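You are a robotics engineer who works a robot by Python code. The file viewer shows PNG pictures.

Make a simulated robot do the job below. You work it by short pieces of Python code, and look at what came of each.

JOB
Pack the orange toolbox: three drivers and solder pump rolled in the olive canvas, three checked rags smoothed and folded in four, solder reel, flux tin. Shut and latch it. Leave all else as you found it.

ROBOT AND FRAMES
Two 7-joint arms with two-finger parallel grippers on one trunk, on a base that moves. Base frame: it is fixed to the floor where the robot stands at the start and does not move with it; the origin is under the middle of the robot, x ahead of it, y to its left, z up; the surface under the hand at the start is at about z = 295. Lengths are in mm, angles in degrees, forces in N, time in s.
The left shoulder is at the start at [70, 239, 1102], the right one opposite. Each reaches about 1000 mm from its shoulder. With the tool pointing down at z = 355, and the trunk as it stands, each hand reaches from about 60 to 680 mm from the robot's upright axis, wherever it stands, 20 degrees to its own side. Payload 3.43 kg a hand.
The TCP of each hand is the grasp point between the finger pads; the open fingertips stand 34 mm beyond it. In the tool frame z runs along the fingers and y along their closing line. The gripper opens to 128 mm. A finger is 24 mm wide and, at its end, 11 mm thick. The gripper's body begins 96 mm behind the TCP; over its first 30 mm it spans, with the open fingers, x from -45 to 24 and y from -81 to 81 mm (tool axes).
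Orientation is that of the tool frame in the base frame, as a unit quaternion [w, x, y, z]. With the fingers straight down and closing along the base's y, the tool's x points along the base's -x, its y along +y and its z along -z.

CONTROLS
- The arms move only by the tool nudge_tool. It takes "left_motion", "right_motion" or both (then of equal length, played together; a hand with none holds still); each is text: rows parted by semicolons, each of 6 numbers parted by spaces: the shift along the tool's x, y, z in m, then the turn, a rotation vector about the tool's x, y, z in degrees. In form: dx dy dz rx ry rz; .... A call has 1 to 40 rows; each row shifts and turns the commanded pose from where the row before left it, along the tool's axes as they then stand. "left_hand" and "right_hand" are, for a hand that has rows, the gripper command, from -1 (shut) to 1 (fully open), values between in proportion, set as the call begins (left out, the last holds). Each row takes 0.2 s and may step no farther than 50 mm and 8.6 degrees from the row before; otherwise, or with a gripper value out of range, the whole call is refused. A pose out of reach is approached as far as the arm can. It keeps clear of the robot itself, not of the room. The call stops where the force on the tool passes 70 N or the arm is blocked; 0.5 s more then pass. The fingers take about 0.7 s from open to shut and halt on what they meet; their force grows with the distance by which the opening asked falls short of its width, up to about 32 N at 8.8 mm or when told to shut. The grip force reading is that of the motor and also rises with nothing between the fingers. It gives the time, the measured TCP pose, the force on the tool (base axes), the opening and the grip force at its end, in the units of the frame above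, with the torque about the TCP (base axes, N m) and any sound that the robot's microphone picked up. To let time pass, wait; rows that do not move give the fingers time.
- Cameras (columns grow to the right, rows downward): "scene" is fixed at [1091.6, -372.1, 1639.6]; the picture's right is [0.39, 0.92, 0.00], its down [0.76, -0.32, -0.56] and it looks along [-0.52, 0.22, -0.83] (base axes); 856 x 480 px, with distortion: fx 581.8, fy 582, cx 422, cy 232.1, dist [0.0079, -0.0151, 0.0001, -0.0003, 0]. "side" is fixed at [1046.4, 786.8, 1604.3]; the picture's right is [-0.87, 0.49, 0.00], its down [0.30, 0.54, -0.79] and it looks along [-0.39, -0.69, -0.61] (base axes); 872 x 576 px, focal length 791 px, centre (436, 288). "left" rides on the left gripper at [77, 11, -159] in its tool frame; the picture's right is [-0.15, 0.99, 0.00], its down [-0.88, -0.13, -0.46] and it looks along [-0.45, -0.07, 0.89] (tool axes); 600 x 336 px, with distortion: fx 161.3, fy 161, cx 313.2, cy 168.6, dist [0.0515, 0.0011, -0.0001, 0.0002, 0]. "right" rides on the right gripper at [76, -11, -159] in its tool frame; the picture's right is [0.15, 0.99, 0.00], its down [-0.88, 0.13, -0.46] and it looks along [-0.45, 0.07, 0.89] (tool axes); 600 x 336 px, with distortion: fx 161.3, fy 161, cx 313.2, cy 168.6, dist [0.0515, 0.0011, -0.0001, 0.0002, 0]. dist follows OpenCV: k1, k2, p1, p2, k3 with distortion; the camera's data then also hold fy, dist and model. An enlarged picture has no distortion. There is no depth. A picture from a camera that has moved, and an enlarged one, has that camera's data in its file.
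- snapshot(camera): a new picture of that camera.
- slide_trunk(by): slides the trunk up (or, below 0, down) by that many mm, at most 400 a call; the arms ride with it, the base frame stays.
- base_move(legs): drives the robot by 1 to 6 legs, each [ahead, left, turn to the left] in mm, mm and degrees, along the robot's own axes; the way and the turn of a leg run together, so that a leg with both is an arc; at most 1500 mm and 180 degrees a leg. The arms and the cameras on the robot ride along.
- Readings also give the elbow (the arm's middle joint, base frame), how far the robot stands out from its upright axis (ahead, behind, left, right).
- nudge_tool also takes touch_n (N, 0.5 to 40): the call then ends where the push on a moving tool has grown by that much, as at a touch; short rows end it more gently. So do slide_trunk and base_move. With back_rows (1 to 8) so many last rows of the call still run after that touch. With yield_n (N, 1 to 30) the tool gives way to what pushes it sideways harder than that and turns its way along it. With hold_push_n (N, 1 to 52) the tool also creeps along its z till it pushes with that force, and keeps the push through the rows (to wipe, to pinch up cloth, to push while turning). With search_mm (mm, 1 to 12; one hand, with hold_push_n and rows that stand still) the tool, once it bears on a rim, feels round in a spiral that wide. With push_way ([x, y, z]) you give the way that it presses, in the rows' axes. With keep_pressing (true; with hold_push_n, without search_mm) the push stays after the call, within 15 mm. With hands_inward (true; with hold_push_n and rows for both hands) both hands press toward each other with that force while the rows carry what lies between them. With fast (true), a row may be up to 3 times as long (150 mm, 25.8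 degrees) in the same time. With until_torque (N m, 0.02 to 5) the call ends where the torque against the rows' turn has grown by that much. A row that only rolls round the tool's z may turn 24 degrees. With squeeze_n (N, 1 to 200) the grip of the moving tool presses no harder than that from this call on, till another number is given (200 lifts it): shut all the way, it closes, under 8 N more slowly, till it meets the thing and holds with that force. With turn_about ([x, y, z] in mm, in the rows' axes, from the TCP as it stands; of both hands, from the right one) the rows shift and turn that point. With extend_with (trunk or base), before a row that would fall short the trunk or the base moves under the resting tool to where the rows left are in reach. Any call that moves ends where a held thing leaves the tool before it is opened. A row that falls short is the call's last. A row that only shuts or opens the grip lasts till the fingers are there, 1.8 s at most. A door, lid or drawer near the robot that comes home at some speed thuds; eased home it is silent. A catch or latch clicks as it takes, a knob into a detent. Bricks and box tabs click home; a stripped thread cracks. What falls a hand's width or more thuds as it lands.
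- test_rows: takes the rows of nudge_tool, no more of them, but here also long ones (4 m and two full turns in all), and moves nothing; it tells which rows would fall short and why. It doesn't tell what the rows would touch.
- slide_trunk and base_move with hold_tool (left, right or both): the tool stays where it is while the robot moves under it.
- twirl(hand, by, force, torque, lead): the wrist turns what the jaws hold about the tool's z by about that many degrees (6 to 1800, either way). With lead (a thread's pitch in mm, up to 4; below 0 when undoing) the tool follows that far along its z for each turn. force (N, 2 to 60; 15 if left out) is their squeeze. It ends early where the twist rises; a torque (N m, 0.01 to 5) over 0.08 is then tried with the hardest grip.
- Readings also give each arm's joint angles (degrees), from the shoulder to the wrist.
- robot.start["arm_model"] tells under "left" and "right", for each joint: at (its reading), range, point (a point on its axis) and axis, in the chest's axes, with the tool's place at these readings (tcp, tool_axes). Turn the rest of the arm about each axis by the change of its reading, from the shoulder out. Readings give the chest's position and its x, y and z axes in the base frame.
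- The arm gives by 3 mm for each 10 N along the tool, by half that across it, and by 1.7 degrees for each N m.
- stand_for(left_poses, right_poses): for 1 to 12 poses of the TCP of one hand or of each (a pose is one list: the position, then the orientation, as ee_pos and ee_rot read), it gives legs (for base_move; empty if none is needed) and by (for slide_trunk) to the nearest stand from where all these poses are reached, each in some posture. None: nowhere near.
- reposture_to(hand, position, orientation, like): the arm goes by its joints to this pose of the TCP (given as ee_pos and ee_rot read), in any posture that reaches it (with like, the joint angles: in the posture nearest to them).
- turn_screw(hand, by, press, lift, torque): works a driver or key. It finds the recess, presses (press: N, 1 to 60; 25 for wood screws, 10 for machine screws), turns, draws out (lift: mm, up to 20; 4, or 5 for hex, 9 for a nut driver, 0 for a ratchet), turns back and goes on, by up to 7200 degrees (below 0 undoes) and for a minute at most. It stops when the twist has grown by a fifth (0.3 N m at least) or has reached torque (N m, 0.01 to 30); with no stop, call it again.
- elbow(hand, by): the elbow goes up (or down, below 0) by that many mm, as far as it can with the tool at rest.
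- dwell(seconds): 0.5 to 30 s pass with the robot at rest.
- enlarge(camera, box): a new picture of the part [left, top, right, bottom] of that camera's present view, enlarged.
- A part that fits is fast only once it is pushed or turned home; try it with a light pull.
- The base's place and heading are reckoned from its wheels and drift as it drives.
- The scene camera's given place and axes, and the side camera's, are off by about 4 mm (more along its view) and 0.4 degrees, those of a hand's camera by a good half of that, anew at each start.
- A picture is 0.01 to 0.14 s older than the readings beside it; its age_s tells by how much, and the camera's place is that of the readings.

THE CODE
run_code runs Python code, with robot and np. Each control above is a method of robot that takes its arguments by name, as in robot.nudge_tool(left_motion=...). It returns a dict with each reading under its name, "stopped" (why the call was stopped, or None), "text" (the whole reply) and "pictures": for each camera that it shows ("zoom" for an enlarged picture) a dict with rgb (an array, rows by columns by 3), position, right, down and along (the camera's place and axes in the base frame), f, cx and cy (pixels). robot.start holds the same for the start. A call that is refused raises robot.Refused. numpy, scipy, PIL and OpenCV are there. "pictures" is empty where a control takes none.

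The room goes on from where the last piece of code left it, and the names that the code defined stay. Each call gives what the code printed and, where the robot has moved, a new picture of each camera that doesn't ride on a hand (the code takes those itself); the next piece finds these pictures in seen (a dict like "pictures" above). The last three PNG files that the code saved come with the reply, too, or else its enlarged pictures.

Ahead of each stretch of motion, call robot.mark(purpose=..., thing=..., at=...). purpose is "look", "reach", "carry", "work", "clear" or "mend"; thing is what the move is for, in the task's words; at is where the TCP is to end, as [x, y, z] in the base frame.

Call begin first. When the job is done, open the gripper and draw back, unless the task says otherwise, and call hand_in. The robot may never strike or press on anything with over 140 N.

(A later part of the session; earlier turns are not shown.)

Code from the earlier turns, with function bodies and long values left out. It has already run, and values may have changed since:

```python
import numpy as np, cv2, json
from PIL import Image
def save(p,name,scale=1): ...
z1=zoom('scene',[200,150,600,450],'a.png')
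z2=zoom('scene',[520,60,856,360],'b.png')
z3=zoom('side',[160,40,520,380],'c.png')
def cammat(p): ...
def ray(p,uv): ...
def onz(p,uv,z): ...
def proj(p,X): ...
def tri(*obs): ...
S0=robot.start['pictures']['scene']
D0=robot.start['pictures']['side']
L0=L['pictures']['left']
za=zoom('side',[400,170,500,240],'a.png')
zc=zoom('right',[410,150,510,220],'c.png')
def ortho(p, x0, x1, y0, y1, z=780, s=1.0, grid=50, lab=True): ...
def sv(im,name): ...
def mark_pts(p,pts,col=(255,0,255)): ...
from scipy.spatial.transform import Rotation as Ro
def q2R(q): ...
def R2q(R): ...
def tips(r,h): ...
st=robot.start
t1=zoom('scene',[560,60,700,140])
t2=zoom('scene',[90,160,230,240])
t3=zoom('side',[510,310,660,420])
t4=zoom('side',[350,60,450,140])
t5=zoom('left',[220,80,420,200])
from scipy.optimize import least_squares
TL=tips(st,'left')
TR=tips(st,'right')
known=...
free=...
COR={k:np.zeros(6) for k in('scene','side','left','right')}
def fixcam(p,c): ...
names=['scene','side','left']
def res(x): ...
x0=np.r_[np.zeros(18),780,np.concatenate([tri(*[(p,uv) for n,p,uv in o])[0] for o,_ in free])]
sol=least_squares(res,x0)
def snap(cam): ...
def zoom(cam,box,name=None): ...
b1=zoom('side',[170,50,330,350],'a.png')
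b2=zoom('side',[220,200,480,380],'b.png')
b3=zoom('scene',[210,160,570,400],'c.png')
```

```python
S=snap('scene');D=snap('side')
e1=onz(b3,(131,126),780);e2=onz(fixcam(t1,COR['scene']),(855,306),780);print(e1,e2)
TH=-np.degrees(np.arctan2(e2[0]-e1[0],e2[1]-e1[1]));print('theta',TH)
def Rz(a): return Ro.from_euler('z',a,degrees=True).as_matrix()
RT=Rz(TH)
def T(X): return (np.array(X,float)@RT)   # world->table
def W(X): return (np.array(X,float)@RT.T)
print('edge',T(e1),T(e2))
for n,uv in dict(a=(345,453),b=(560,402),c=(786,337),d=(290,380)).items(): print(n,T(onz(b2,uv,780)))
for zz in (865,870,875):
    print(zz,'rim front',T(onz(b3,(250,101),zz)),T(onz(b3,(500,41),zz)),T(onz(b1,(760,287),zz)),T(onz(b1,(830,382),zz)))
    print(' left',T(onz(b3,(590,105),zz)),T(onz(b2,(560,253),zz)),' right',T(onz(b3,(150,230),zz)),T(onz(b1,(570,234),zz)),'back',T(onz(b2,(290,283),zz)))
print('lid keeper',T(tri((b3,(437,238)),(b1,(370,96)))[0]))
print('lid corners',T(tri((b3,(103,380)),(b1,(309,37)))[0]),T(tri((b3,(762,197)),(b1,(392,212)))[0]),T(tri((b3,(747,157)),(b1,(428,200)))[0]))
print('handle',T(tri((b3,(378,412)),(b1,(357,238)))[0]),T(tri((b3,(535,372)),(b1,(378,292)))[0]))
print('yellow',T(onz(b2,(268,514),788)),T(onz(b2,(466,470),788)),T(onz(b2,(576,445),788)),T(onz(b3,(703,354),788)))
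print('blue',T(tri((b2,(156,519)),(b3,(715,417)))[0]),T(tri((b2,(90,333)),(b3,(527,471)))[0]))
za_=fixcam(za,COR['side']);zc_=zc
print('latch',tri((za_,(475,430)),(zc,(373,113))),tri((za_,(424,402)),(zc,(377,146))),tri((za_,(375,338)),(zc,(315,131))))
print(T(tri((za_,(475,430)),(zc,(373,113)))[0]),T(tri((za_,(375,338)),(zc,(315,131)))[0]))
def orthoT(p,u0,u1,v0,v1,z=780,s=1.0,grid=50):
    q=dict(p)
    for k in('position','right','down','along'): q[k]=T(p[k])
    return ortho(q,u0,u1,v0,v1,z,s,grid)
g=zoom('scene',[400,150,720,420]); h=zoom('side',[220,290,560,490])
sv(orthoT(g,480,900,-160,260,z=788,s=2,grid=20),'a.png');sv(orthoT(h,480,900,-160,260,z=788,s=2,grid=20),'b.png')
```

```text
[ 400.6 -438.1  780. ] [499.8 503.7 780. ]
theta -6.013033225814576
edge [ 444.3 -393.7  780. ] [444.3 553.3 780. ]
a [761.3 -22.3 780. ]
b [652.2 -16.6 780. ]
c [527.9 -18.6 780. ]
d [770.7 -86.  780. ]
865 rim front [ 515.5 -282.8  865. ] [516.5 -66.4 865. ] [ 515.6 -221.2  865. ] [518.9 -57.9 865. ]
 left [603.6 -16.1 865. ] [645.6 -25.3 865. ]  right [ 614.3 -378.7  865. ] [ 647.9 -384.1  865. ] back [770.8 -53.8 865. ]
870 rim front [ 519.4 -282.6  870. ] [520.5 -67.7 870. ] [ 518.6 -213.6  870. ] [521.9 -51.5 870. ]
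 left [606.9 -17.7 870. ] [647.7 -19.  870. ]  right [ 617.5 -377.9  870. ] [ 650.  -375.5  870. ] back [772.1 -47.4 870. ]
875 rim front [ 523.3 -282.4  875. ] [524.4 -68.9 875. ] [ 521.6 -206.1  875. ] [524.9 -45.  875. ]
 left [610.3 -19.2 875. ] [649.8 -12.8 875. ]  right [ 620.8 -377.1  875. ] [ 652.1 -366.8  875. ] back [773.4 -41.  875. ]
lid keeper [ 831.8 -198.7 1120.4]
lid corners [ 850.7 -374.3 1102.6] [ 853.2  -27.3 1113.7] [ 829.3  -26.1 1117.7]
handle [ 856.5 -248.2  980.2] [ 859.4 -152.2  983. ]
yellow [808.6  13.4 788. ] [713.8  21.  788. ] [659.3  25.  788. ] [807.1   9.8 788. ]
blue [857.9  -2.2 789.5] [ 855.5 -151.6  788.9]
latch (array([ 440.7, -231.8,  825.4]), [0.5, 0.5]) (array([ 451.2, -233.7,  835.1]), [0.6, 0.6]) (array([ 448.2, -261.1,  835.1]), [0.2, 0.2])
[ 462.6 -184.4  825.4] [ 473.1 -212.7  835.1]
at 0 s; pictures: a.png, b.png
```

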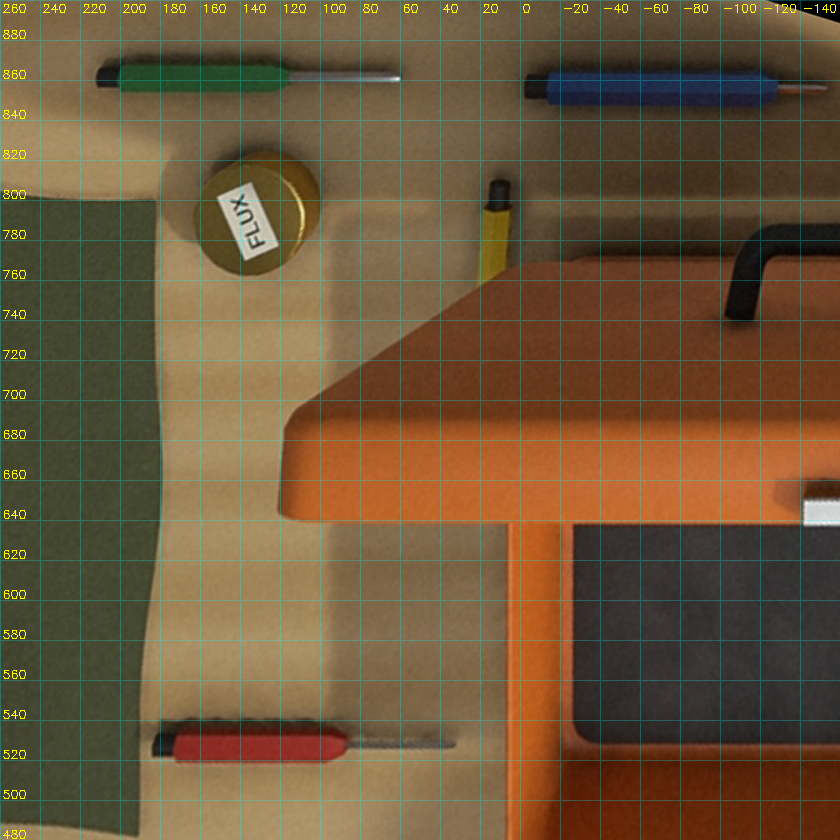

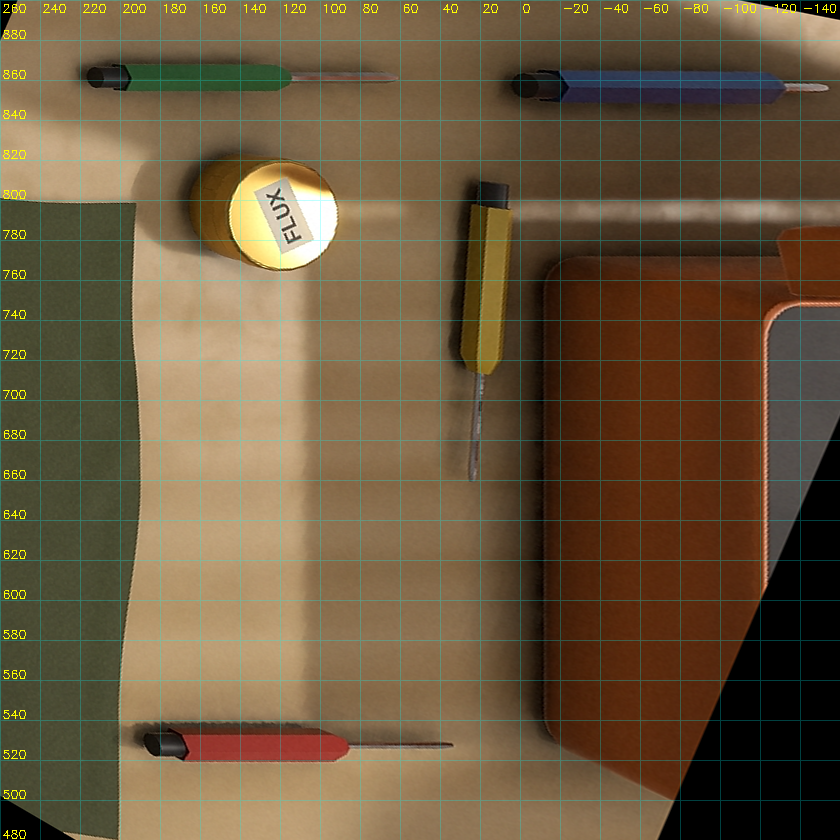

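```python
w1=zoom('scene',[745,215,856,320],'a.png')
w2=zoom('scene',[540,60,856,320]); sv(orthoT(w2,440,940,150,950,s=1.5,grid=50),'b.png')
w3=zoom('left',[400,40,600,230],'c.png')
```

```text
at 0 s; pictures: a.png, b.png, c.png
```

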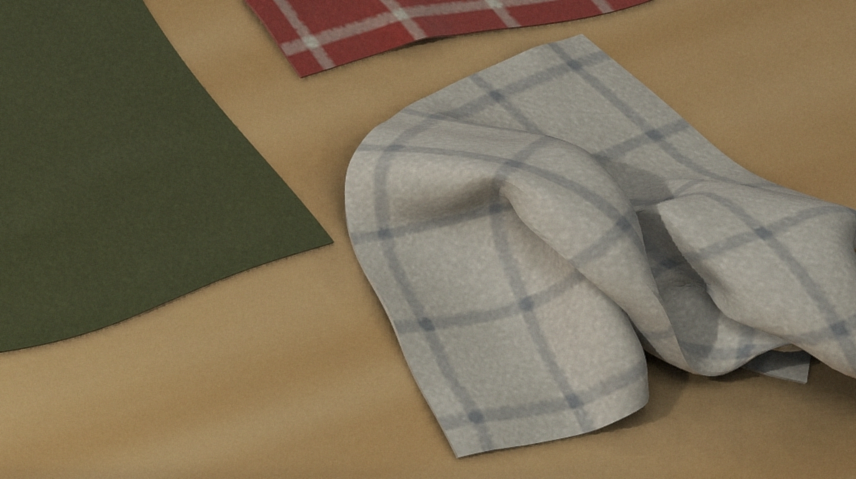

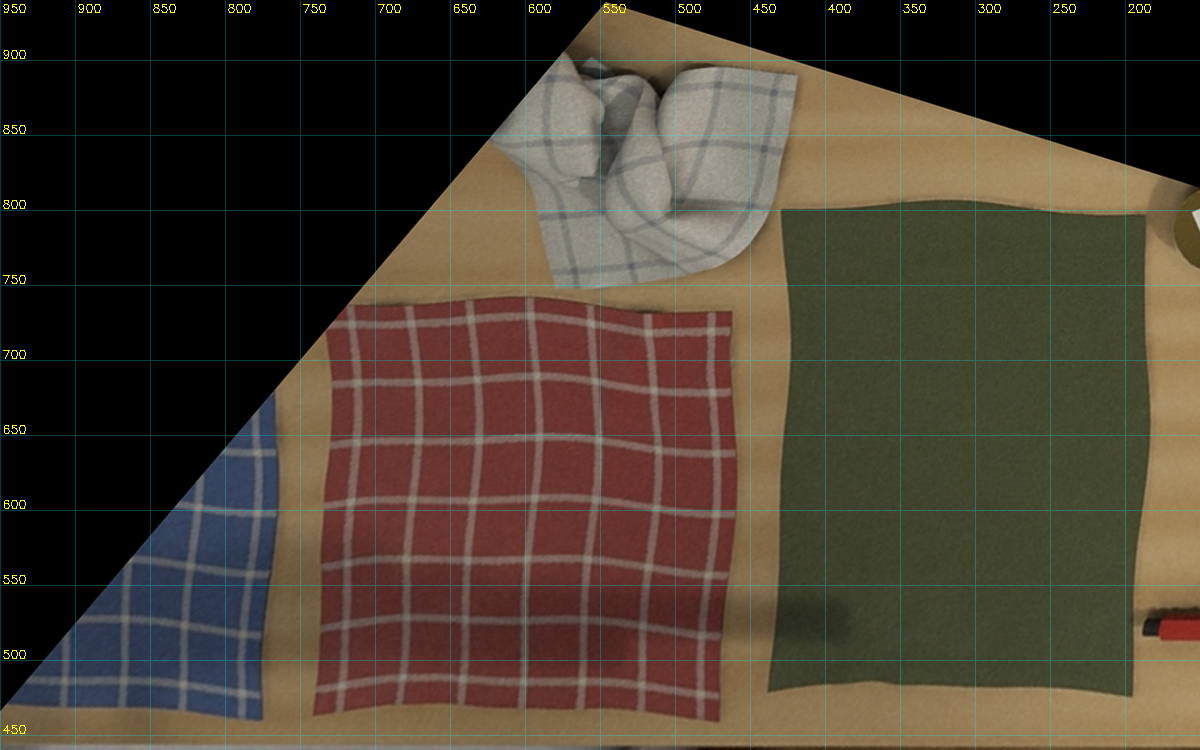

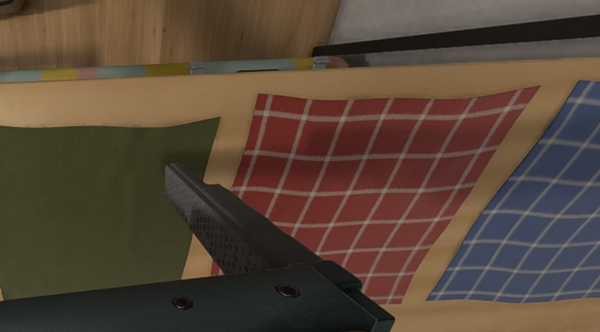

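```python
k1=zoom('left',[0,0,300,168],'a.png');k2=zoom('left',[300,0,600,168],'b.png');k3=zoom('right',[320,0,600,220],'c.png')
print(T(onz(k1,(470,98),60)),T(onz(D,(573,372),150)))
AM=robot.start['arm_model']
def fk(h,q,chest=None):
    m=AM[h];Rm=np.eye(3);t=np.zeros(3);pts=[];axs=[]
    for i in range(7):
        a=np.array(m['axis'][i]);a=a/np.linalg.norm(a);p=np.array(m['point'][i])
        pts.append(Rm@p+t);axs.append(Rm@a)
        Ri=Ro.from_rotvec(a*np.radians(q[i]-m['at'][i])).as_matrix()
        t=Rm@(p-Ri@p)+t;Rm=Rm@Ri
    P=Rm@np.array(m['tcp'])+t;Rt=Rm@np.array(m['tool_axes']).T
    return P,Rt,np.array(pts),np.array(axs)
m=AM['left'];p=np.array(m['point']);print(np.linalg.norm(p[3]-p[1]),np.linalg.norm(p[5]-p[3]),np.linalg.norm(np.array(m['tcp'])-p[5]))
ds=[]
for e in (2,10,20,40,60,90,120,144):
    q=list(m['at']);q[3]=e;_,_,pp,_=fk('left',q);ds.append((e,round(np.linalg.norm(pp[5]-pp[1]))))
print(ds)
```

```text
[278.4 -16.5  60. ] [  38.4 -346.   150. ]
429.70866875128314 338.163643817605 236.00313557239022
[(2, 766), (10, 768), (20, 765), (40, 742), (60, 697), (90, 591), (120, 446), (144, 311)]
at 0 s; pictures: a.png, b.png, c.png
```

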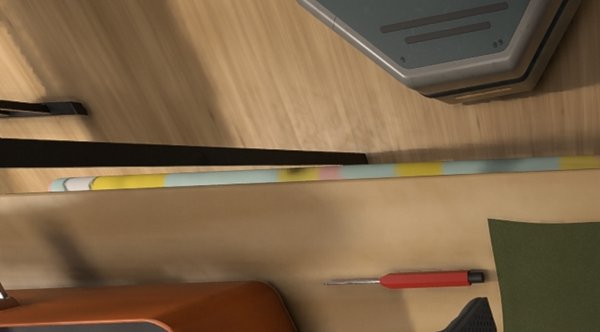

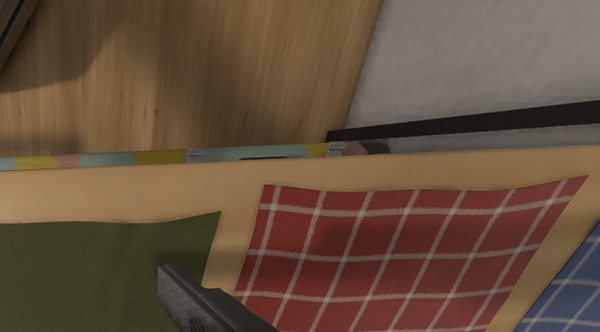

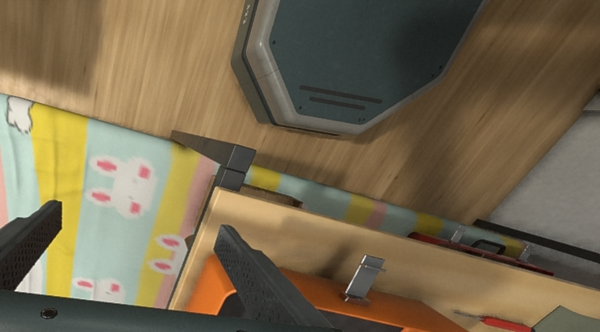

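```python
print('wall floor',T(onz(k2,(355,90),0)),T(onz(k2,(380,10),0)),T(onz(k3,(520,180),0)))
print('left post foot',T(onz(k2,(328,132),0)),T(onz(k3,(476,222),0)))
print('right post foot',T(onz(k1,(366,153),0)),T(onz(k3,(171,131),0)))
print('post top',T(tri((za_,(415,182)),(k3,(236,145)))[0]),T(tri((za_,(459,237)),(k3,(255,150)))[0]))
print('bed edge',T(onz(k3,(100,118),295)),T(onz(k3,(380,200),295)),T(onz(k1,(500,160),295)))
print('base',tri((k1,(420,92)),(k3,(277,125))),tri((k1,(525,80)),(k3,(350,135))))
for zb_ in (50,150): print(zb_,[onz(k3,uv,zb_)[:2] for uv in [(231,58),(258,122),(340,140),(445,85),(245,0)]])
for uv in [(590,81),(427,299),(540,86)]: print(T(onz(w3,uv,780)))
print(T(onz(w3,(582,80),780)))
```

```text
wall floor [ 296.8 1111.3    0. ] [ 136.  1112.7    0. ] [ 204.6 1102.2    0. ]
left post foot [ 391.7 1071.5    0. ] [ 406.5 1078.     0. ]
right post foot [ 386.5 -358.5    0. ] [ 394.6 -392.7    0. ]
post top [ 386.5 -388.7  756.1] [ 386.1 -362.7  754.6]
bed edge [ 412.  -625.8  295. ] [418.2 288.4 295. ] [423.9  94.2 295. ]
base (array([ 277. , -116.4,  186.6]), [5.0, 5.0]) (array([280.9, 120.8, 196.7]), [5.4, 5.4])
50 [array([ 105.3, -282.1]), array([ 274.4, -126.2]), array([287.2, 202.8]), array([ 69.6, 476.9]), array([ -40.1, -283.1])]
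150 [array([ 127.5, -307.3]), array([ 280.4, -166.3]), array([292. , 131.1]), array([ 95.2, 379. ]), array([  -4. , -308.3])]
[461.4 785.2 780. ]
[730.3 767.5 780. ]
[463.9 740.2 780. ]
[460.2 776.8 780. ]
at 0 s; pictures: none, as the robot has not moved
```

```python
def fkf(h,q):
    m=AMc[h];Rm=np.eye(3);t=np.zeros(3);pts=np.zeros((7,3));axs=np.zeros((7,3))
    for i in range(7):
        a=m['axis'][i];p=m['point'][i];pts[i]=Rm@p+t;axs[i]=Rm@a
        th=np.radians(q[i]-m['at'][i]);K=m['K'][i];Ri=np.eye(3)+np.sin(th)*K+(1-np.cos(th))*K@K
        t=Rm@(p-Ri@p)+t;Rm=Rm@Ri
    return Rm@m['tcp']+t,Rm@m['Rt'],pts,axs
AMc={}
for h in('left','right'):
    m=AM[h];ax=np.array(m['axis']);ax/=np.linalg.norm(ax,axis=1)[:,None]
    U_,_,V_=np.linalg.svd(np.array(m['tool_axes']).T)
    AMc[h]=dict(axis=ax,point=np.array(m['point']),at=np.array(m['at']),tcp=np.array(m['tcp']),Rt=U_@V_,range=np.array(m['range']),K=[np.array([[0,-a[2],a[1]],[a[2],0,-a[0]],[-a[1],a[0],0]]) for a in ax])
def ik(h,P,Rm,q0,it=80):
    q=np.array(q0,float);lo,hi=AMc[h]['range'].T
    for _ in range(it):
        p,r,pts,axs=fkf(h,q);e=np.r_[P-p,200*cv2.Rodrigues(Rm@r.T)[0].ravel()]
        if np.linalg.norm(e)<0.3: break
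        J=np.vstack([np.cross(axs,p-pts).T,200*axs.T]);w=np.ones(7)
        for _2 in range(3):
            Jw=J*w;dq=np.degrees(w*(Jw.T@np.linalg.solve(Jw@Jw.T+100*np.eye(6),e)))
            b=((q<=lo+.01)&(dq<0))|((q>=hi-.01)&(dq>0))
            if not b.any(): break
            w[b]=0
        dq*=min(1,15/(np.abs(dq).max()+1e-9));q=np.clip(q+dq,lo,hi)
    return q,np.linalg.norm(e)
R_DOWN=np.array([[-1,0,0],[0,1,0],[0,0,-1.]])
def ori(yaw=0,lean=0,to=0):
    """table-frame orientation: yaw about z from default (x_tool=-u); then body leans by 'lean' deg toward azimuth 'to' (0=+u, 90=+v)"""
    ax=np.array([-np.sin(np.radians(to)),np.cos(np.radians(to)),0])
    return Ro.from_rotvec(ax*np.radians(lean)).as_matrix()@Rz(yaw)@R_DOWN
def tcp_of(tip,Rm): return np.array(tip,float)-34*Rm[:,2]
rng=np.random.default_rng(0)
def feas(h,tip,Rm,base,n=25):
    P=tcp_of(tip,Rm)-np.array(base);lo,hi=AMc[h]['range'].T;best=None;c=0
    for k in range(n):
        q0=np.clip(AMc[h]['at']+rng.normal(0,1,7)*[30,30,40,20,40,20,80],lo,hi)
        q,e=ik(h,P,Rm,q0)
        if e<1 and q[5]*AMc[h]['at'][5]>0:
            mg=np.minimum(q-lo,hi-q).min();c+=1
            if best is None or mg>best[0]: best=(round(mg),q.round().tolist(),(fkf(h,q)[2][3]+base).round().tolist())
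    return c,best
for zt in(1102,1180):
    base=np.array([85,100,zt]);print(zt)
    for n,h,tip,Rm in[('pump','left',(856,-27,788),ori(-90,35,90)),('green','left',(861,160,782),ori(-90)),('yellow','left',(735,19,782),ori(0,10,135)),
      ('roll0','left',(580,311,790),ori(-90,40,180)),('roll1','left',(580,311,800),ori(-90,55,0)),
      ('Rroll0','right',(580,311,790),ori(90,40,180)),('Rroll1','right',(580,311,800),ori(90,55,0)),('red','right',(527,128,782),ori(-90)),('red','right',(527,128,782),ori(90))]:
        print(n,feas(h,tip,Rm,base))
```

```text
1102
pump (22, (24, [78.0, 1.0, -78.0, 40.0, 103.0, -68.0, -57.0], [573.0, 313.0, 1025.0]))
green (17, (28, [89.0, 5.0, -99.0, 44.0, 96.0, -83.0, -51.0], [581.0, 346.0, 1090.0]))
yellow (25, (31, [81.0, 8.0, -86.0, 82.0, 76.0, -83.0, 74.0], [576.0, 366.0, 1042.0]))
roll0 (0, None)
roll1 (19, (5, [88.0, 26.0, -111.0, 70.0, 133.0, -110.0, -47.0], [549.0, 502.0, 1076.0]))
Rroll0 (19, (8, [81.0, -15.0, -100.0, 104.0, -135.0, 105.0, -152.0], [550.0, 7.0, 1032.0]))
Rroll1 (0, None)
red (15, (27, [89.0, 13.0, -97.0, 117.0, -94.0, 84.0, 14.0], [576.0, -204.0, 1092.0]))
red (12, (4, [75.0, 13.0, -82.0, 117.0, -101.0, 100.0, -168.0], [563.0, -204.0, 998.0]))
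1180
pump (21, (20, [76.0, -3.0, -88.0, 31.0, 113.0, -62.0, -67.0], [565.0, 287.0, 1077.0]))
green (23, (26, [77.0, 3.0, -83.0, 39.0, 77.0, -85.0, -54.0], [572.0, 331.0, 1091.0]))
yellow (25, (30, [74.0, 7.0, -86.0, 79.0, 70.0, -80.0, 72.0], [565.0, 361.0, 1065.0]))
roll0 (22, (1, [95.0, 35.0, -142.0, 143.0, 14.0, -82.0, 40.0], [516.0, 568.0, 1188.0]))
roll1 (22, (7, [80.0, 24.0, -110.0, 63.0, 126.0, -108.0, -52.0], [548.0, 484.0, 1098.0]))
Rroll0 (17, (8, [71.0, -15.0, -104.0, 100.0, -146.0, 103.0, -155.0], [533.0, 0.0, 1039.0]))
Rroll1 (0, None)
red (22, (30, [88.0, 11.0, -110.0, 114.0, -100.0, 72.0, 15.0], [578.0, -189.0, 1159.0]))
red (20, (7, [114.0, -7.0, -140.0, 114.0, -82.0, 33.0, -164.0], [547.0, -63.0, 1331.0]))
at 0 s; pictures: none, as the robot has not moved
```

```python
def analytic(h,P,Rm,sw,sgn):
    pass
def margin_path(h,poses,base,n=6):
    lo,hi=AMc[h]['range'].T;best=(-1,None)
    mid=len(poses)//2
    def center(P,Rm,q):
        for _ in range(12):
            p,r,pts,axs=fkf(h,q);J=np.vstack([np.cross(axs,p-pts).T,200*axs.T])
            nv=np.linalg.svd(J)[2][-1]
            g=np.exp(-(q-lo)/12)-np.exp(-(hi-q)/12);s=nv@g
            if abs(s)<1e-4: break
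            q2,e=ik(h,P,Rm,np.clip(q+np.sign(s)*nv*6,lo,hi),15)
            c=lambda q:(np.exp(-(q-lo)/12)+np.exp(-(hi-q)/12)).sum()
            if e<1 and c(q2)<c(q): q=q2
            else: break
        return q
    q=np.array([80,15,-90,85,95,-85,-30.]) if h=='left' else np.array([80,15,-90,85,-95,85,20.])
    out={}
    for seq in (range(mid,len(poses)),range(mid-1,-1,-1)):
        if out: q=out[mid][0]
        for i in seq:
            tip,Rm=poses[i];P=tcp_of(tip,Rm)-base
            q,e=ik(h,P,Rm,q,40)
            if e<1: q=center(P,Rm,q)
            out[i]=(q,int(np.minimum(q-lo,hi-q).min()) if e<1 else -99)
    return [out[i][1] for i in range(len(poses))]
def tilt(a,yaw=-90): return ori(yaw,a,0)
for h,vb in(('left',100),('left',300),('left',-100),('right',100),('right',300)):
  for zt in(1102,1200):
    for u in(560,620,680):
        print(h,vb,zt,u,margin_path(h,[((u,311,795),tilt(a)) for a in(-45,-35,-20,0,20,35,50,60)],np.array([85,vb,zt])))
```

```text
left 100 1102 560 [-99, -99, 1, 17, 30, 24, 14, 7]
left 100 1102 620 [-99, 2, 12, 28, 30, 21, 8, 0]
left 100 1102 680 [8, 12, 22, 37, 28, 15, 0, -99]
left 100 1200 560 [-99, 0, 7, 21, 35, 28, 17, 9]
left 100 1200 620 [7, 9, 16, 32, 32, 23, 11, 0]
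left 100 1200 680 [15, 18, 27, 39, 30, 19, -99, -99]
left 300 1102 560 [4, 7, 14, 28, 34, 25, 15, 7]
left 300 1102 620 [11, 15, 23, 39, 31, 21, 7, -99]
left 300 1102 680 [19, 24, 33, 37, 27, 14, -99, -99]
left 300 1200 560 [11, 13, 18, 31, 37, 27, 16, 6]
left 300 1200 620 [17, 20, 27, 38, 34, 24, 7, -99]
left 300 1200 680 [23, 29, 36, 37, 31, 16, -99, -99]
left -100 1102 560 [-99, 1, 9, 23, 24, 17, 8, 1]
left -100 1102 620 [6, 9, 18, 32, 24, 14, 4, -99]
left -100 1102 680 [14, 19, 28, 32, 22, 10, -99, -99]
left -100 1200 560 [6, 7, 13, 27, 30, 22, 11, 3]
left -100 1200 620 [13, 15, 22, 37, 29, 19, 6, -99]
left -100 1200 680 [21, 24, 32, 40, 27, 16, -99, -99]
right 100 1102 560 [2, 5, 9, 11, 10, 5, -99, -99]
right 100 1102 620 [6, 8, 10, 11, 6, -99, -99, -99]
right 100 1102 680 [9, 10, 11, 8, -99, -99, -99, -99]
right 100 1200 560 [2, 6, 9, 11, 9, 2, -99, -99]
right 100 1200 620 [5, 8, 11, 10, 4, -99, -99, -99]
right 100 1200 680 [8, 10, 11, 7, -99, -99, -99, -99]
right 300 1102 560 [6, 9, 16, 30, 35, 28, 18, 9]
right 300 1102 620 [13, 17, 25, 37, 31, 23, 9, -99]
right 300 1102 680 [21, 26, 35, 35, 27, 15, -99, -99]
right 300 1200 560 [14, 15, 21, 33, 35, 30, 18, 8]
right 300 1200 620 [14, 23, 29, 36, 32, 24, 7, -99]
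right 300 1200 680 [14, 23, 36, 35, 28, 17, -99, -99]
at 0 s; pictures: none, as the robot has not moved
```

```python
STATE={'r':robot.start}
OFF={'t':np.zeros(3),'a':0.0}   # true world = Rz(a)@odo + t
def o2T(X): return T(Rz(OFF['a'])@np.array(X,float)+OFF['t'])
def T2o(X): return Rz(-OFF['a'])@(W(X)-OFF['t'])
def Ro2T(Rm): return RT.T@Rz(OFF['a'])@Rm
def RT2o(Rm): return Rz(-OFF['a'])@RT@Rm
def pose(h,r=None):
    r=r or STATE['r'];Rm=Ro2T(q2R(r[h+'_ee_rot']));return o2T(r[h+'_ee_pos'])+34*Rm[:,2],Rm   # fingertip point, orientation
def rep(r=None,hs=('left','right')):
    r=r or STATE['r'];print('t',r['time'],'stopped',r['stopped'])
    for h in hs:
        p,Rm=pose(h,r);print(' ',h,'tip',p,'z',Rm[:,2].round(2).tolist(),'w',r[h+'_gripper_width'],'gf',r[h+'_finger_force'],'F',T(r[h+'_wrist_force']),'q',np.round(r[h+'_joint angles']).astype(int).tolist(),'elb',o2T(r[h+'_elbow']).round())
def base_to(u,v,head=0):
    x,y,a=STATE['r']['robot x, y, heading'];tg=T2o([u,v,0]);ph=(TH+head-OFF['a'])-a
    d=Rz(-a-ph/2)@(tg-np.array([x,y,0]));return [[round(float(d[0]),1),round(float(d[1]),1),round(float(ph),2)]]
legs=base_to(85,310);print(legs)
robot.mark(purpose='reach',thing='red driver',at=W([498,-225,934]).round().tolist())
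r=robot.base_move(legs=legs);STATE['r']=r;print(r['text']);rep()
```

```text
[[98.6, 304.3, -5.91]]
time: 2.3
left_ee_pos: [674.7, 480.0, 931.0]
left_ee_rot: [-0.001, 0.051, 0.999, 0.002]
left_wrist_force: [-0.6, 0.0, 0.0]
left_torque: [0.0, -0.11, 0.01]
left_gripper_width: 128.1
left_finger_force: 0.2
left_joint angles: [73.8, 42.3, -56.5, 115.4, 88.3, -115.2, 69.3]
left_elbow: [563.0, 769.0, 1026.0]
right_ee_pos: [470.4, -270.6, 934.0]
right_ee_rot: [0.0, 0.052, 0.999, 0.002]
right_wrist_force: [0.9, 0.0, 0.2]
right_torque: [0.01, 0.18, -0.01]
right_gripper_width: 128.1
right_finger_force: 0.2
right_joint angles: [54.2, 89.4, -42.1, 118.4, -84.5, 100.7, -150.5]
right_elbow: [152.0, -370.0, 1106.0]
trunk travel left (down, up): [-582.0, 358.0]
robot x, y, heading: [116.7, 306.4, -6.3]
stands out: [590.0, 300.0, 590.0, 740.0]
chest position: [118.2, 302.0, 1101.7]
chest axes: [[0.9947, -0.1029, -0.0028], [0.103, 0.9947, 0.0022], [0.0025, -0.0025, 1.0]]
t 2.3 stopped None
  left tip [620.6 548.2 897. ] z [-0.0, 0.0, -1.0] w 128.1 gf 0.2 F [-0.6 -0.1  0. ] q [74, 42, -56, 115, 88, -115, 69] elb [ 479.  824. 1026.]
  right tip [ 496.2 -219.7  900. ] z [-0.0, 0.0, -1.0] w 128.1 gf 0.2 F [0.9 0.1 0.2] q [54, 89, -42, 118, -84, 101, -150] elb [ 190. -352. 1106.]
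at 2 s; pictures: scene, side
```

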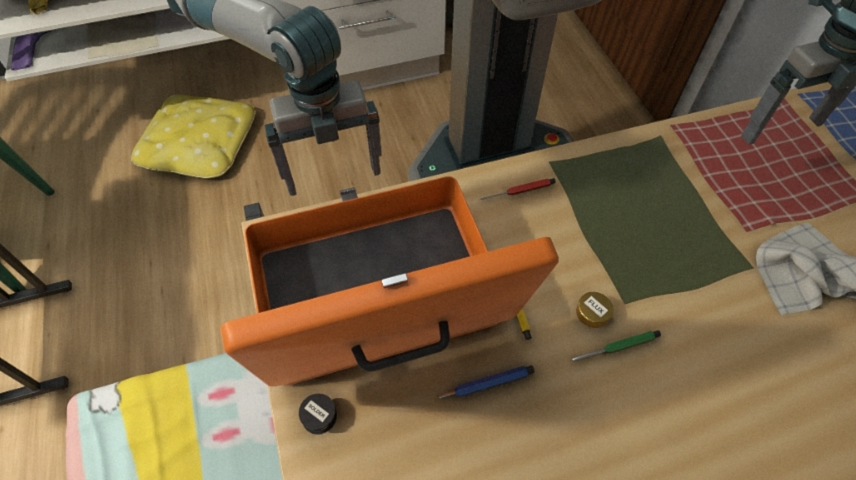

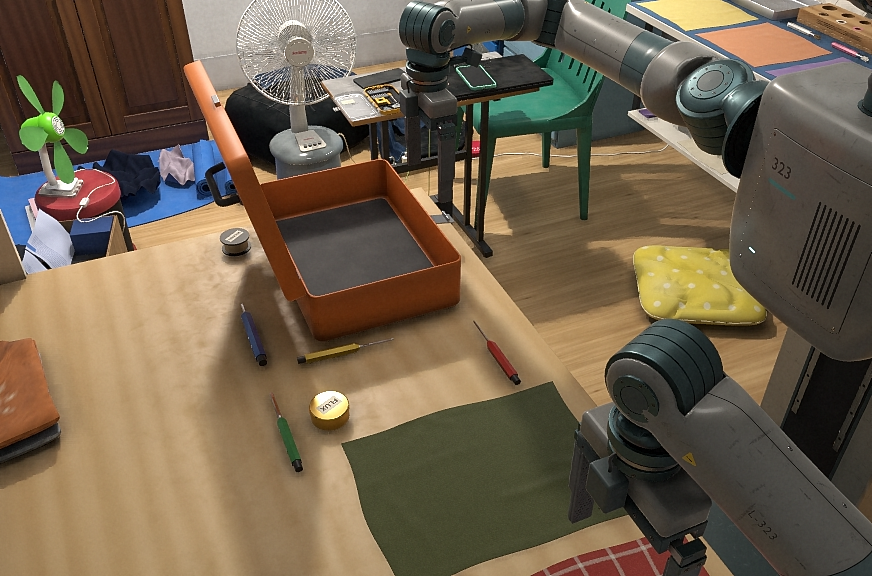

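```python
def tipsW(r,h): return tips(r,h)@Rz(OFF['a']).T+OFF['t']
def zoom_at(cam,Xw,half=40,name=None):
    p={'scene':S,'side':D}[cam];c=proj(p,Xw).mean(0);return zoom(cam,[max(0,c[0]-half*1.5),max(0,c[1]-half),min(p['rgb'].shape[1],c[0]+half*1.5),min(p['rgb'].shape[0],c[1]+half)],name)
r=STATE['r'];TL=tipsW(r,'left');TR=tipsW(r,'right')
t1=zoom_at('scene',TL,40);t2=zoom_at('scene',TR,40);t3=zoom_at('side',TL[:4],40);t4=zoom_at('side',TR,45)
sv(np.vstack([mark_pts(t1,TL),mark_pts(t2,TR)]),'a.png');sv(np.vstack([mark_pts(t3,TL),mark_pts(t4,TR)]),'b.png')
print(proj(t1,TL[::2]),proj(t2,TR[::2]),proj(t3,TL[::2]),proj(t4,TR[::2]))
Lc=snap('left');save(Lc,'c.png',2)
```

```text
[[267.9 324.1]
 [217.9 265.6]
 [646.2 224.4]
 [592.4 168.3]] [[210.8 332. ]
 [195.  265.6]
 [672.5 219.9]
 [650.8 156.5]] [[ 385.3  346.6]
 [ 526.7  291.1]
 [ 901.2 1117.4]
 [1055.  1047.2]] [[305.5 186.6]
 [384.5 169.9]
 [486.6 406. ]
 [570.1 387. ]]
at 2 s; pictures: a.png, b.png, c.png
```

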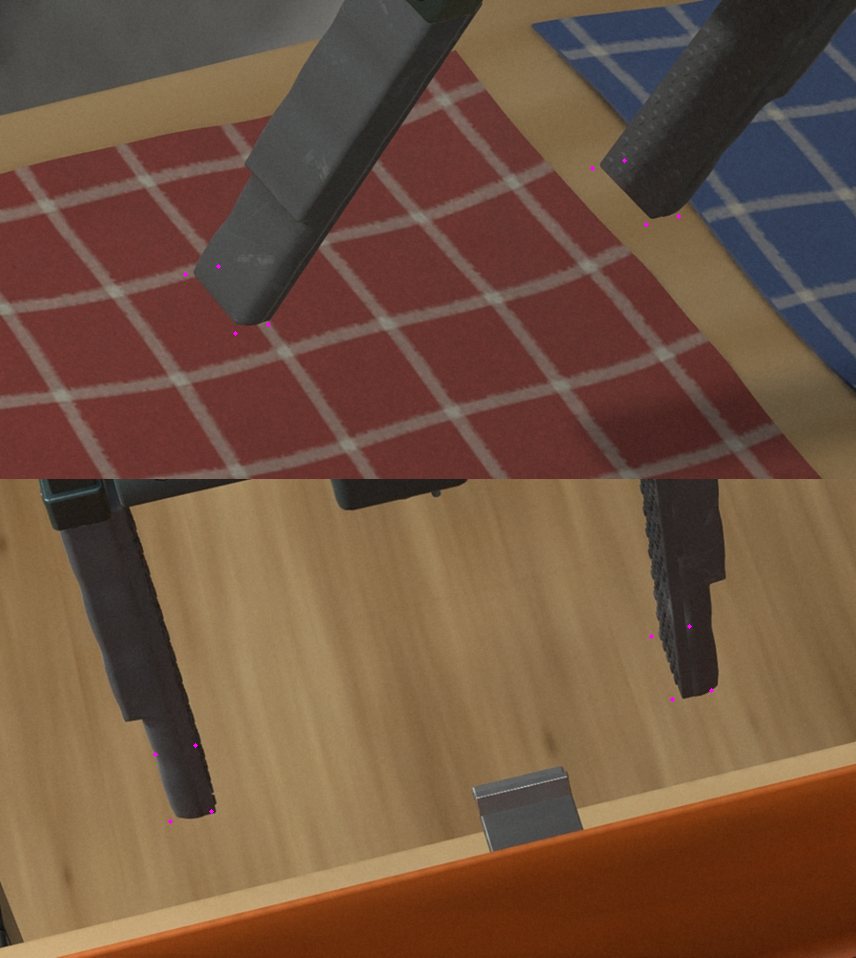

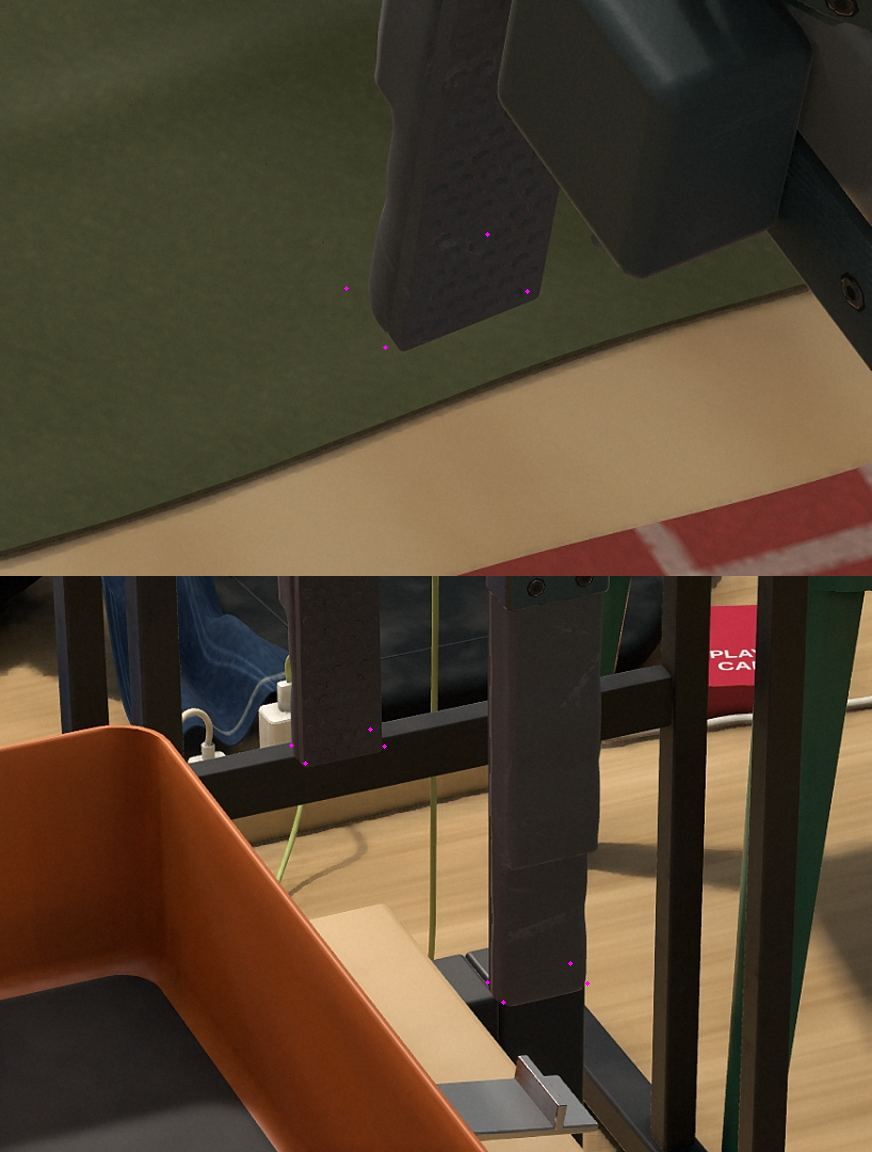

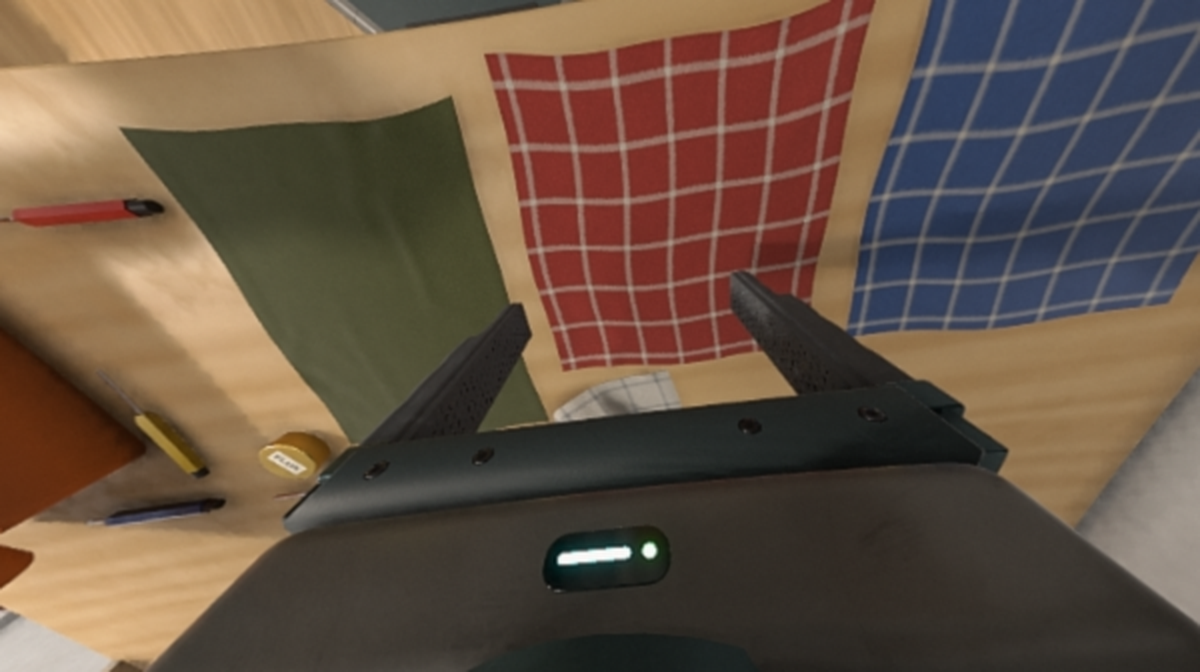

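```python
def fit_off(obs):
    def f(x): return np.concatenate([(proj(p,Rz(x[2])@X+[x[0],x[1],0])[0]-uv)*np.linalg.norm(X-p['position'])/p['f'] for p,X,uv in obs])
    s=least_squares(f,[0,0,0]);OFF['t']=np.array([s.x[0],s.x[1],0]);OFF['a']=s.x[2];print(s.x.round(2).tolist(),s.fun)
TL=tips(r,'left');TR=tips(r,'right')
fit_off([(t1,TL[4],(652,219)),(t1,TL[6],(600,164)),(t2,TR[0],(216,336)),(t2,TR[4],(682,219)),(t3,TL[0],(402,352)),(t3,TL[2],(540,297)),(t4,TR[0],(308,190)),(t4,TR[2],(383,174))])
from scipy.spatial.transform import Slerp
from scipy.ndimage import gaussian_filter1d
def gval(w): return float(np.clip(w/64-1,-1,1))
def plan(paths,v=40,wv=7.5,sm=0.55,nmin=1):
    """paths: {hand:[(tip,R) or (tip,R,speed)...]}; equal-length lists are synchronised waypoint by waypoint"""
    hs=list(paths);n=len(paths[hs[0]]);assert all(len(paths[h])==n for h in hs)
    P={};Q={}
    for h in hs:
        p0,R0=pose(h);P[h]=[p0];Q[h]=[R0]
        for w in paths[h]:
            P[h].append(np.array(w[0],float) if w[0] is not None else P[h][-1]);Q[h].append(w[1] if w[1] is not None else Q[h][-1])
    ts=[0]
    for i in range(n):
        d=0.01
        for h in hs:
            vv=paths[h][i][2] if len(paths[h][i])>2 else v
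            dist=np.linalg.norm(tcp_of(P[h][i+1],Q[h][i+1])-tcp_of(P[h][i],Q[h][i]))
            d=max(d,dist/vv,np.degrees(Ro.from_matrix(Q[h][i].T@Q[h][i+1]).magnitude())/wv)
        ts.append(ts[-1]+d)
    ts=np.array(ts);pad=1.6*sm;N=max(nmin,int(np.ceil(ts[-1]+2*pad)))
    tt=np.linspace(-pad,ts[-1]+pad,N*20+1);tc=np.clip(tt,0,ts[-1]);out={}
    for h in hs:
        pp=np.stack([np.interp(tc,ts,np.array(P[h])[:,k]) for k in range(3)],1)
        qq=Slerp(ts,Ro.from_matrix(Q[h]))(tc).as_matrix().reshape(-1,9)
        if sm>0:
            sg=sm/(tt[1]-tt[0]);pp=gaussian_filter1d(pp,sg,axis=0,mode='nearest');qq=gaussian_filter1d(qq,sg,axis=0,mode='nearest')
        seq=[(P[h][0],Q[h][0])]+[(pp[i*20],Ro.from_matrix(qq[i*20].reshape(3,3)).as_matrix()) for i in range(1,N)]+[(P[h][-1],Q[h][-1])]
        out[h]=seq
    return out
def rows_of(seq):
    rs=[]
    for (p0,R0),(p1,R1) in zip(seq[:-1],seq[1:]):
        d=R0.T@(tcp_of(p1,R1)-tcp_of(p0,R0))/1000;a=np.degrees(Ro.from_matrix(R0.T@R1).as_rotvec())
        rs.append(' '.join(['%.5f'%x for x in d]+['%.3f'%x for x in a]))
    return rs
def go(left=None,right=None,lw=None,rw=None,test=False,v=40,wv=7.5,sm=0.55,nmin=1,tail=0,quiet=False,**kw):
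    paths={h:p for h,p in(('left',left),('right',right)) if p is not None}
    pl=plan(paths,v,wv,sm,nmin);rows={h:rows_of(s)+['0 0 0 0 0 0']*tail for h,s in pl.items()};N=len(next(iter(rows.values())))
    if test:
        r=robot.test_rows(**{h+'_motion':'; '.join(rows[h][:40]) for h in rows});print(N,'rows:',r['text']);return pl
    for i in range(0,N,40):
        a={h+'_motion':'; '.join(rows[h][i:i+40]) for h in rows}
        if lw is not None and left is not None: a['left_hand']=gval(lw)
        if rw is not None and right is not None: a['right_hand']=gval(rw)
        r=robot.nudge_tool(**a,**kw);STATE['r']=r
        if r['stopped']: break
    extra=[l for l in r['text'].split('\n') if not any(l.startswith(k) for k in('time:','left_','right_','trunk travel','robot x','stands out','chest'))]
    if extra: print(extra)
    if not quiet: rep(r,list(paths))
    return r
def grip(lw=None,rw=None,n=1,**kw):
    a={}
    if lw is not None: a.update(left_motion='; '.join(['0 0 0 0 0 0']*n),left_hand=gval(lw))
    if rw is not None: a.update(right_motion='; '.join(['0 0 0 0 0 0']*n),right_hand=gval(rw))
    r=robot.nudge_tool(**a,**kw);STATE['r']=r
    extra=[l for l in r['text'].split('\n') if not any(l.startswith(k) for k in('time:','left_','right_','trunk travel','robot x','stands out','chest'))]
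    if extra: print(extra)
    rep(r,[h for h,w in(('left',lw),('right',rw)) if w is not None]);return r
def mk(purpose,thing,tip): robot.mark(purpose=purpose,thing=thing,at=[float(x) for x in T2o(np.array(tip,float)+[0,0,34]).round()])
def hfix(p):
    q=dict(p);A=Rz(OFF['a']);q['position']=A@p['position']+OFF['t']
    for k in('right','down','along'): q[k]=A@p[k]
    return q
def snap(cam):
    p=fixcam(robot.snapshot(camera=cam)['pictures'][cam],COR[cam]);return hfix(p) if cam in('left','right') else p
def zoom(cam,box,name=None):
    r=robot.enlarge(camera=cam,box=[int(b) for b in box]); p=fixcam(r['pictures']['zoom'],COR[cam])
    if cam in('left','right'): p=hfix(p)
    if name: save(p,name)
    return p
def oz(p,uv,z=780): return T(onz(p,uv,z))
def pj(p,X): return proj(p,W(X))
rep()
for yaw in(90,-90):
    pl=go(right=[((510,-40,935),ori(yaw*0.5)),((527,120,880),ori(yaw)),((527,120,783),ori(yaw))],test=True)
```

```text
[0.39, 0.97, 0.13] [-0.4  0.3 -1.1  0.   0.9 -0.9 -0.4  0.2 -0.5  0.9  0.   0.7 -0.8  0.2  0.4 -0. ]
t 2.3 stopped None
  left tip [619.7 550.6 897. ] z [-0.0, 0.0, -1.0] w 128.1 gf 0.2 F [-0.6 -0.1  0. ] q [74, 42, -56, 115, 88, -115, 69] elb [ 478.  826. 1026.]
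  right tip [ 496.9 -217.6  900. ] z [-0.0, 0.0, -1.0] w 128.1 gf 0.2 F [0.9 0.1 0.2] q [54, 89, -42, 118, -84, 101, -150] elb [ 191. -351. 1106.]
17 rows: right hand would fall short: row 12, 13, 14, 15, 16, 17 (row 12: joint 6, 7 at its end (1 is at the shoulder); short by 17.0 mm and 5.0 degrees; another posture of the arm reaches the last pose; with extend_with the robot looks for a place from which the rows are in reach)
17 rows: every row is in reach
at 2 s; pictures: scene, side
```

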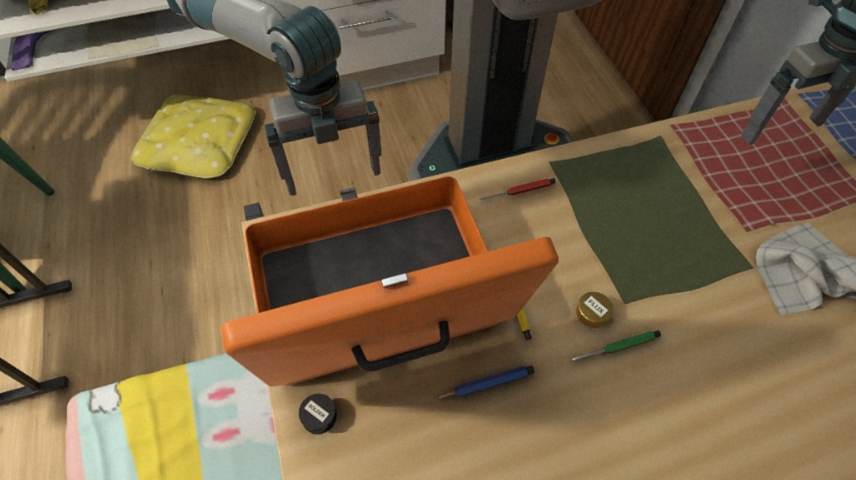

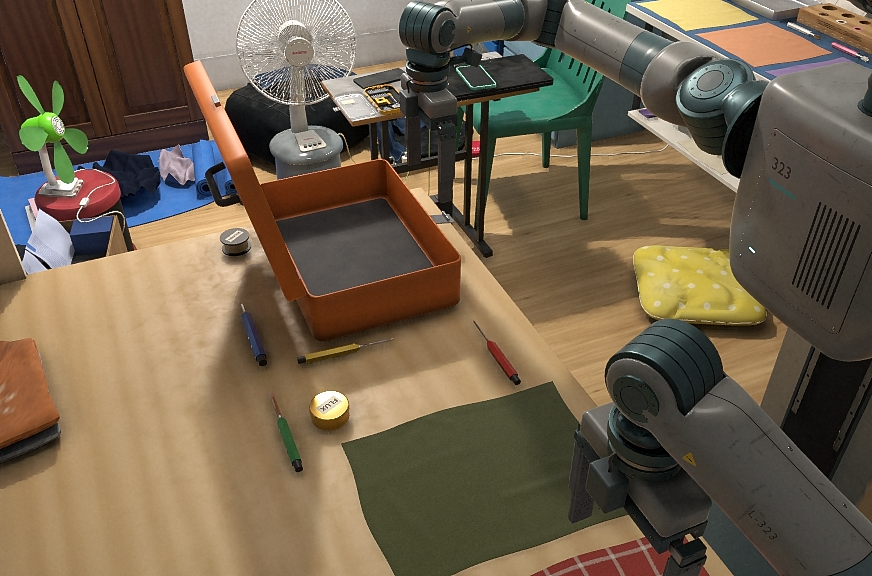

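```python
V=ori(-90)
Lp=[((590,600,890),ori(-35)),((530,670,870),ori(-80)),((520,680,865),V)]
Rp=[((510,-20,925),ori(-50)),((527,122,850),V),((527,128,800),V,25)]
go(left=Lp,right=Rp,test=True)
mk('reach','red driver',(527,128,781))
go(left=Lp,right=Rp,lw=36,rw=36)
Rc=zoom('right',[200,60,420,200],'a.png')
print(pj(Rc,[(527,183,787),(527,87,787)]))
```

```text
17 rows: every row is in reach
["left joints allow a turn about the tool's z of: [140.0, -200.0]", "right joints allow a turn about the tool's z of: [170.0, -170.0]"]
t 7.1 stopped None
  left tip [519.3 682.2 864.9] z [-0.0, -0.0, -1.0] w 35.7 gf 0.1 F [2.4 2.4 0.7] q [80, 71, -72, 131, 93, -98, -30] elb [ 317.  952. 1086.]
  right tip [526.3 129.4 801. ] z [0.0, -0.01, -1.0] w 35.7 gf 0.0 F [ 0.9 -1.5 -0.1] q [76, 45, -79, 133, -97, 98, -3] elb [ 472. -202. 1032.]
[[322.7 112. ]
 [297.2 274.4]]
at 7 s; pictures: scene, side, a.png
```

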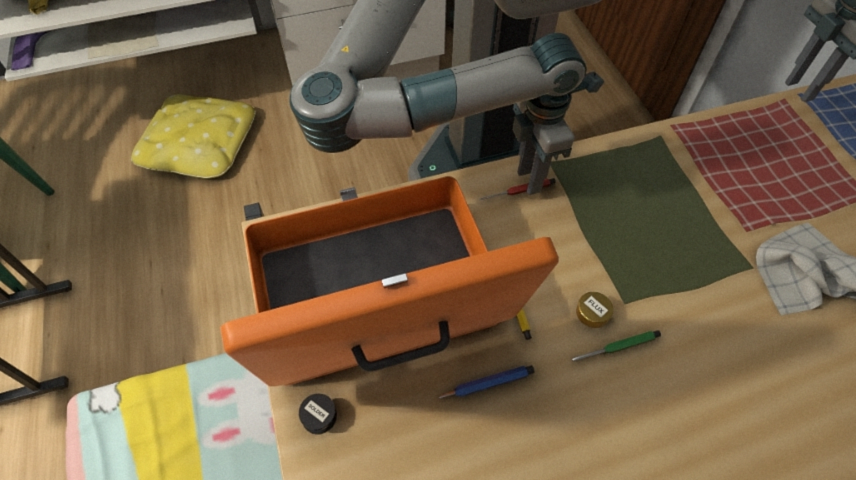

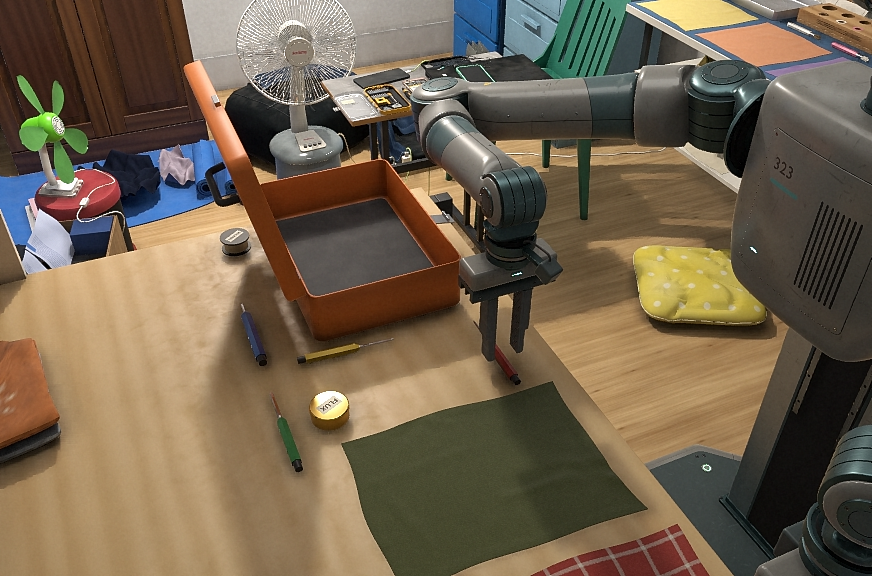

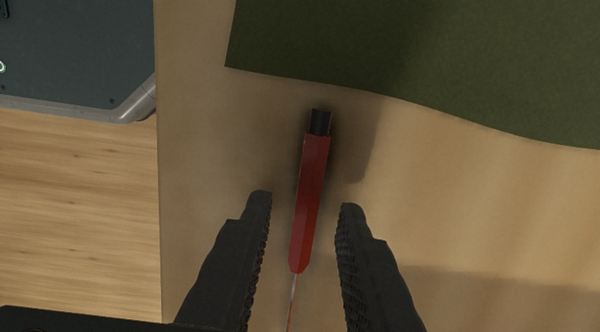

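```python
r=go(right=[((526.5,128,777),V)],v=4,sm=0,touch_n=3)
```

```text
["right joints allow a turn about the tool's z of: [180.0, -170.0]", "stopped in row 7 (right hand): the force on the tool changed by as much as was asked; the commanded pose now lies on the row's line, as far along as the tool got"]
t 9.3 stopped stopped in row 7 (right hand): the force on the tool changed by as much as was asked; the commanded pose now lies on the row's line, as far along as the tool got
  right tip [526.  128.6 780.1] z [-0.0, 0.0, -1.0] w 35.7 gf 0.1 F [0.6 0.4 0.2] q [75, 46, -81, 133, -99, 96, -4] elb [ 467. -205. 1023.]
at 9 s; pictures: scene, side
```

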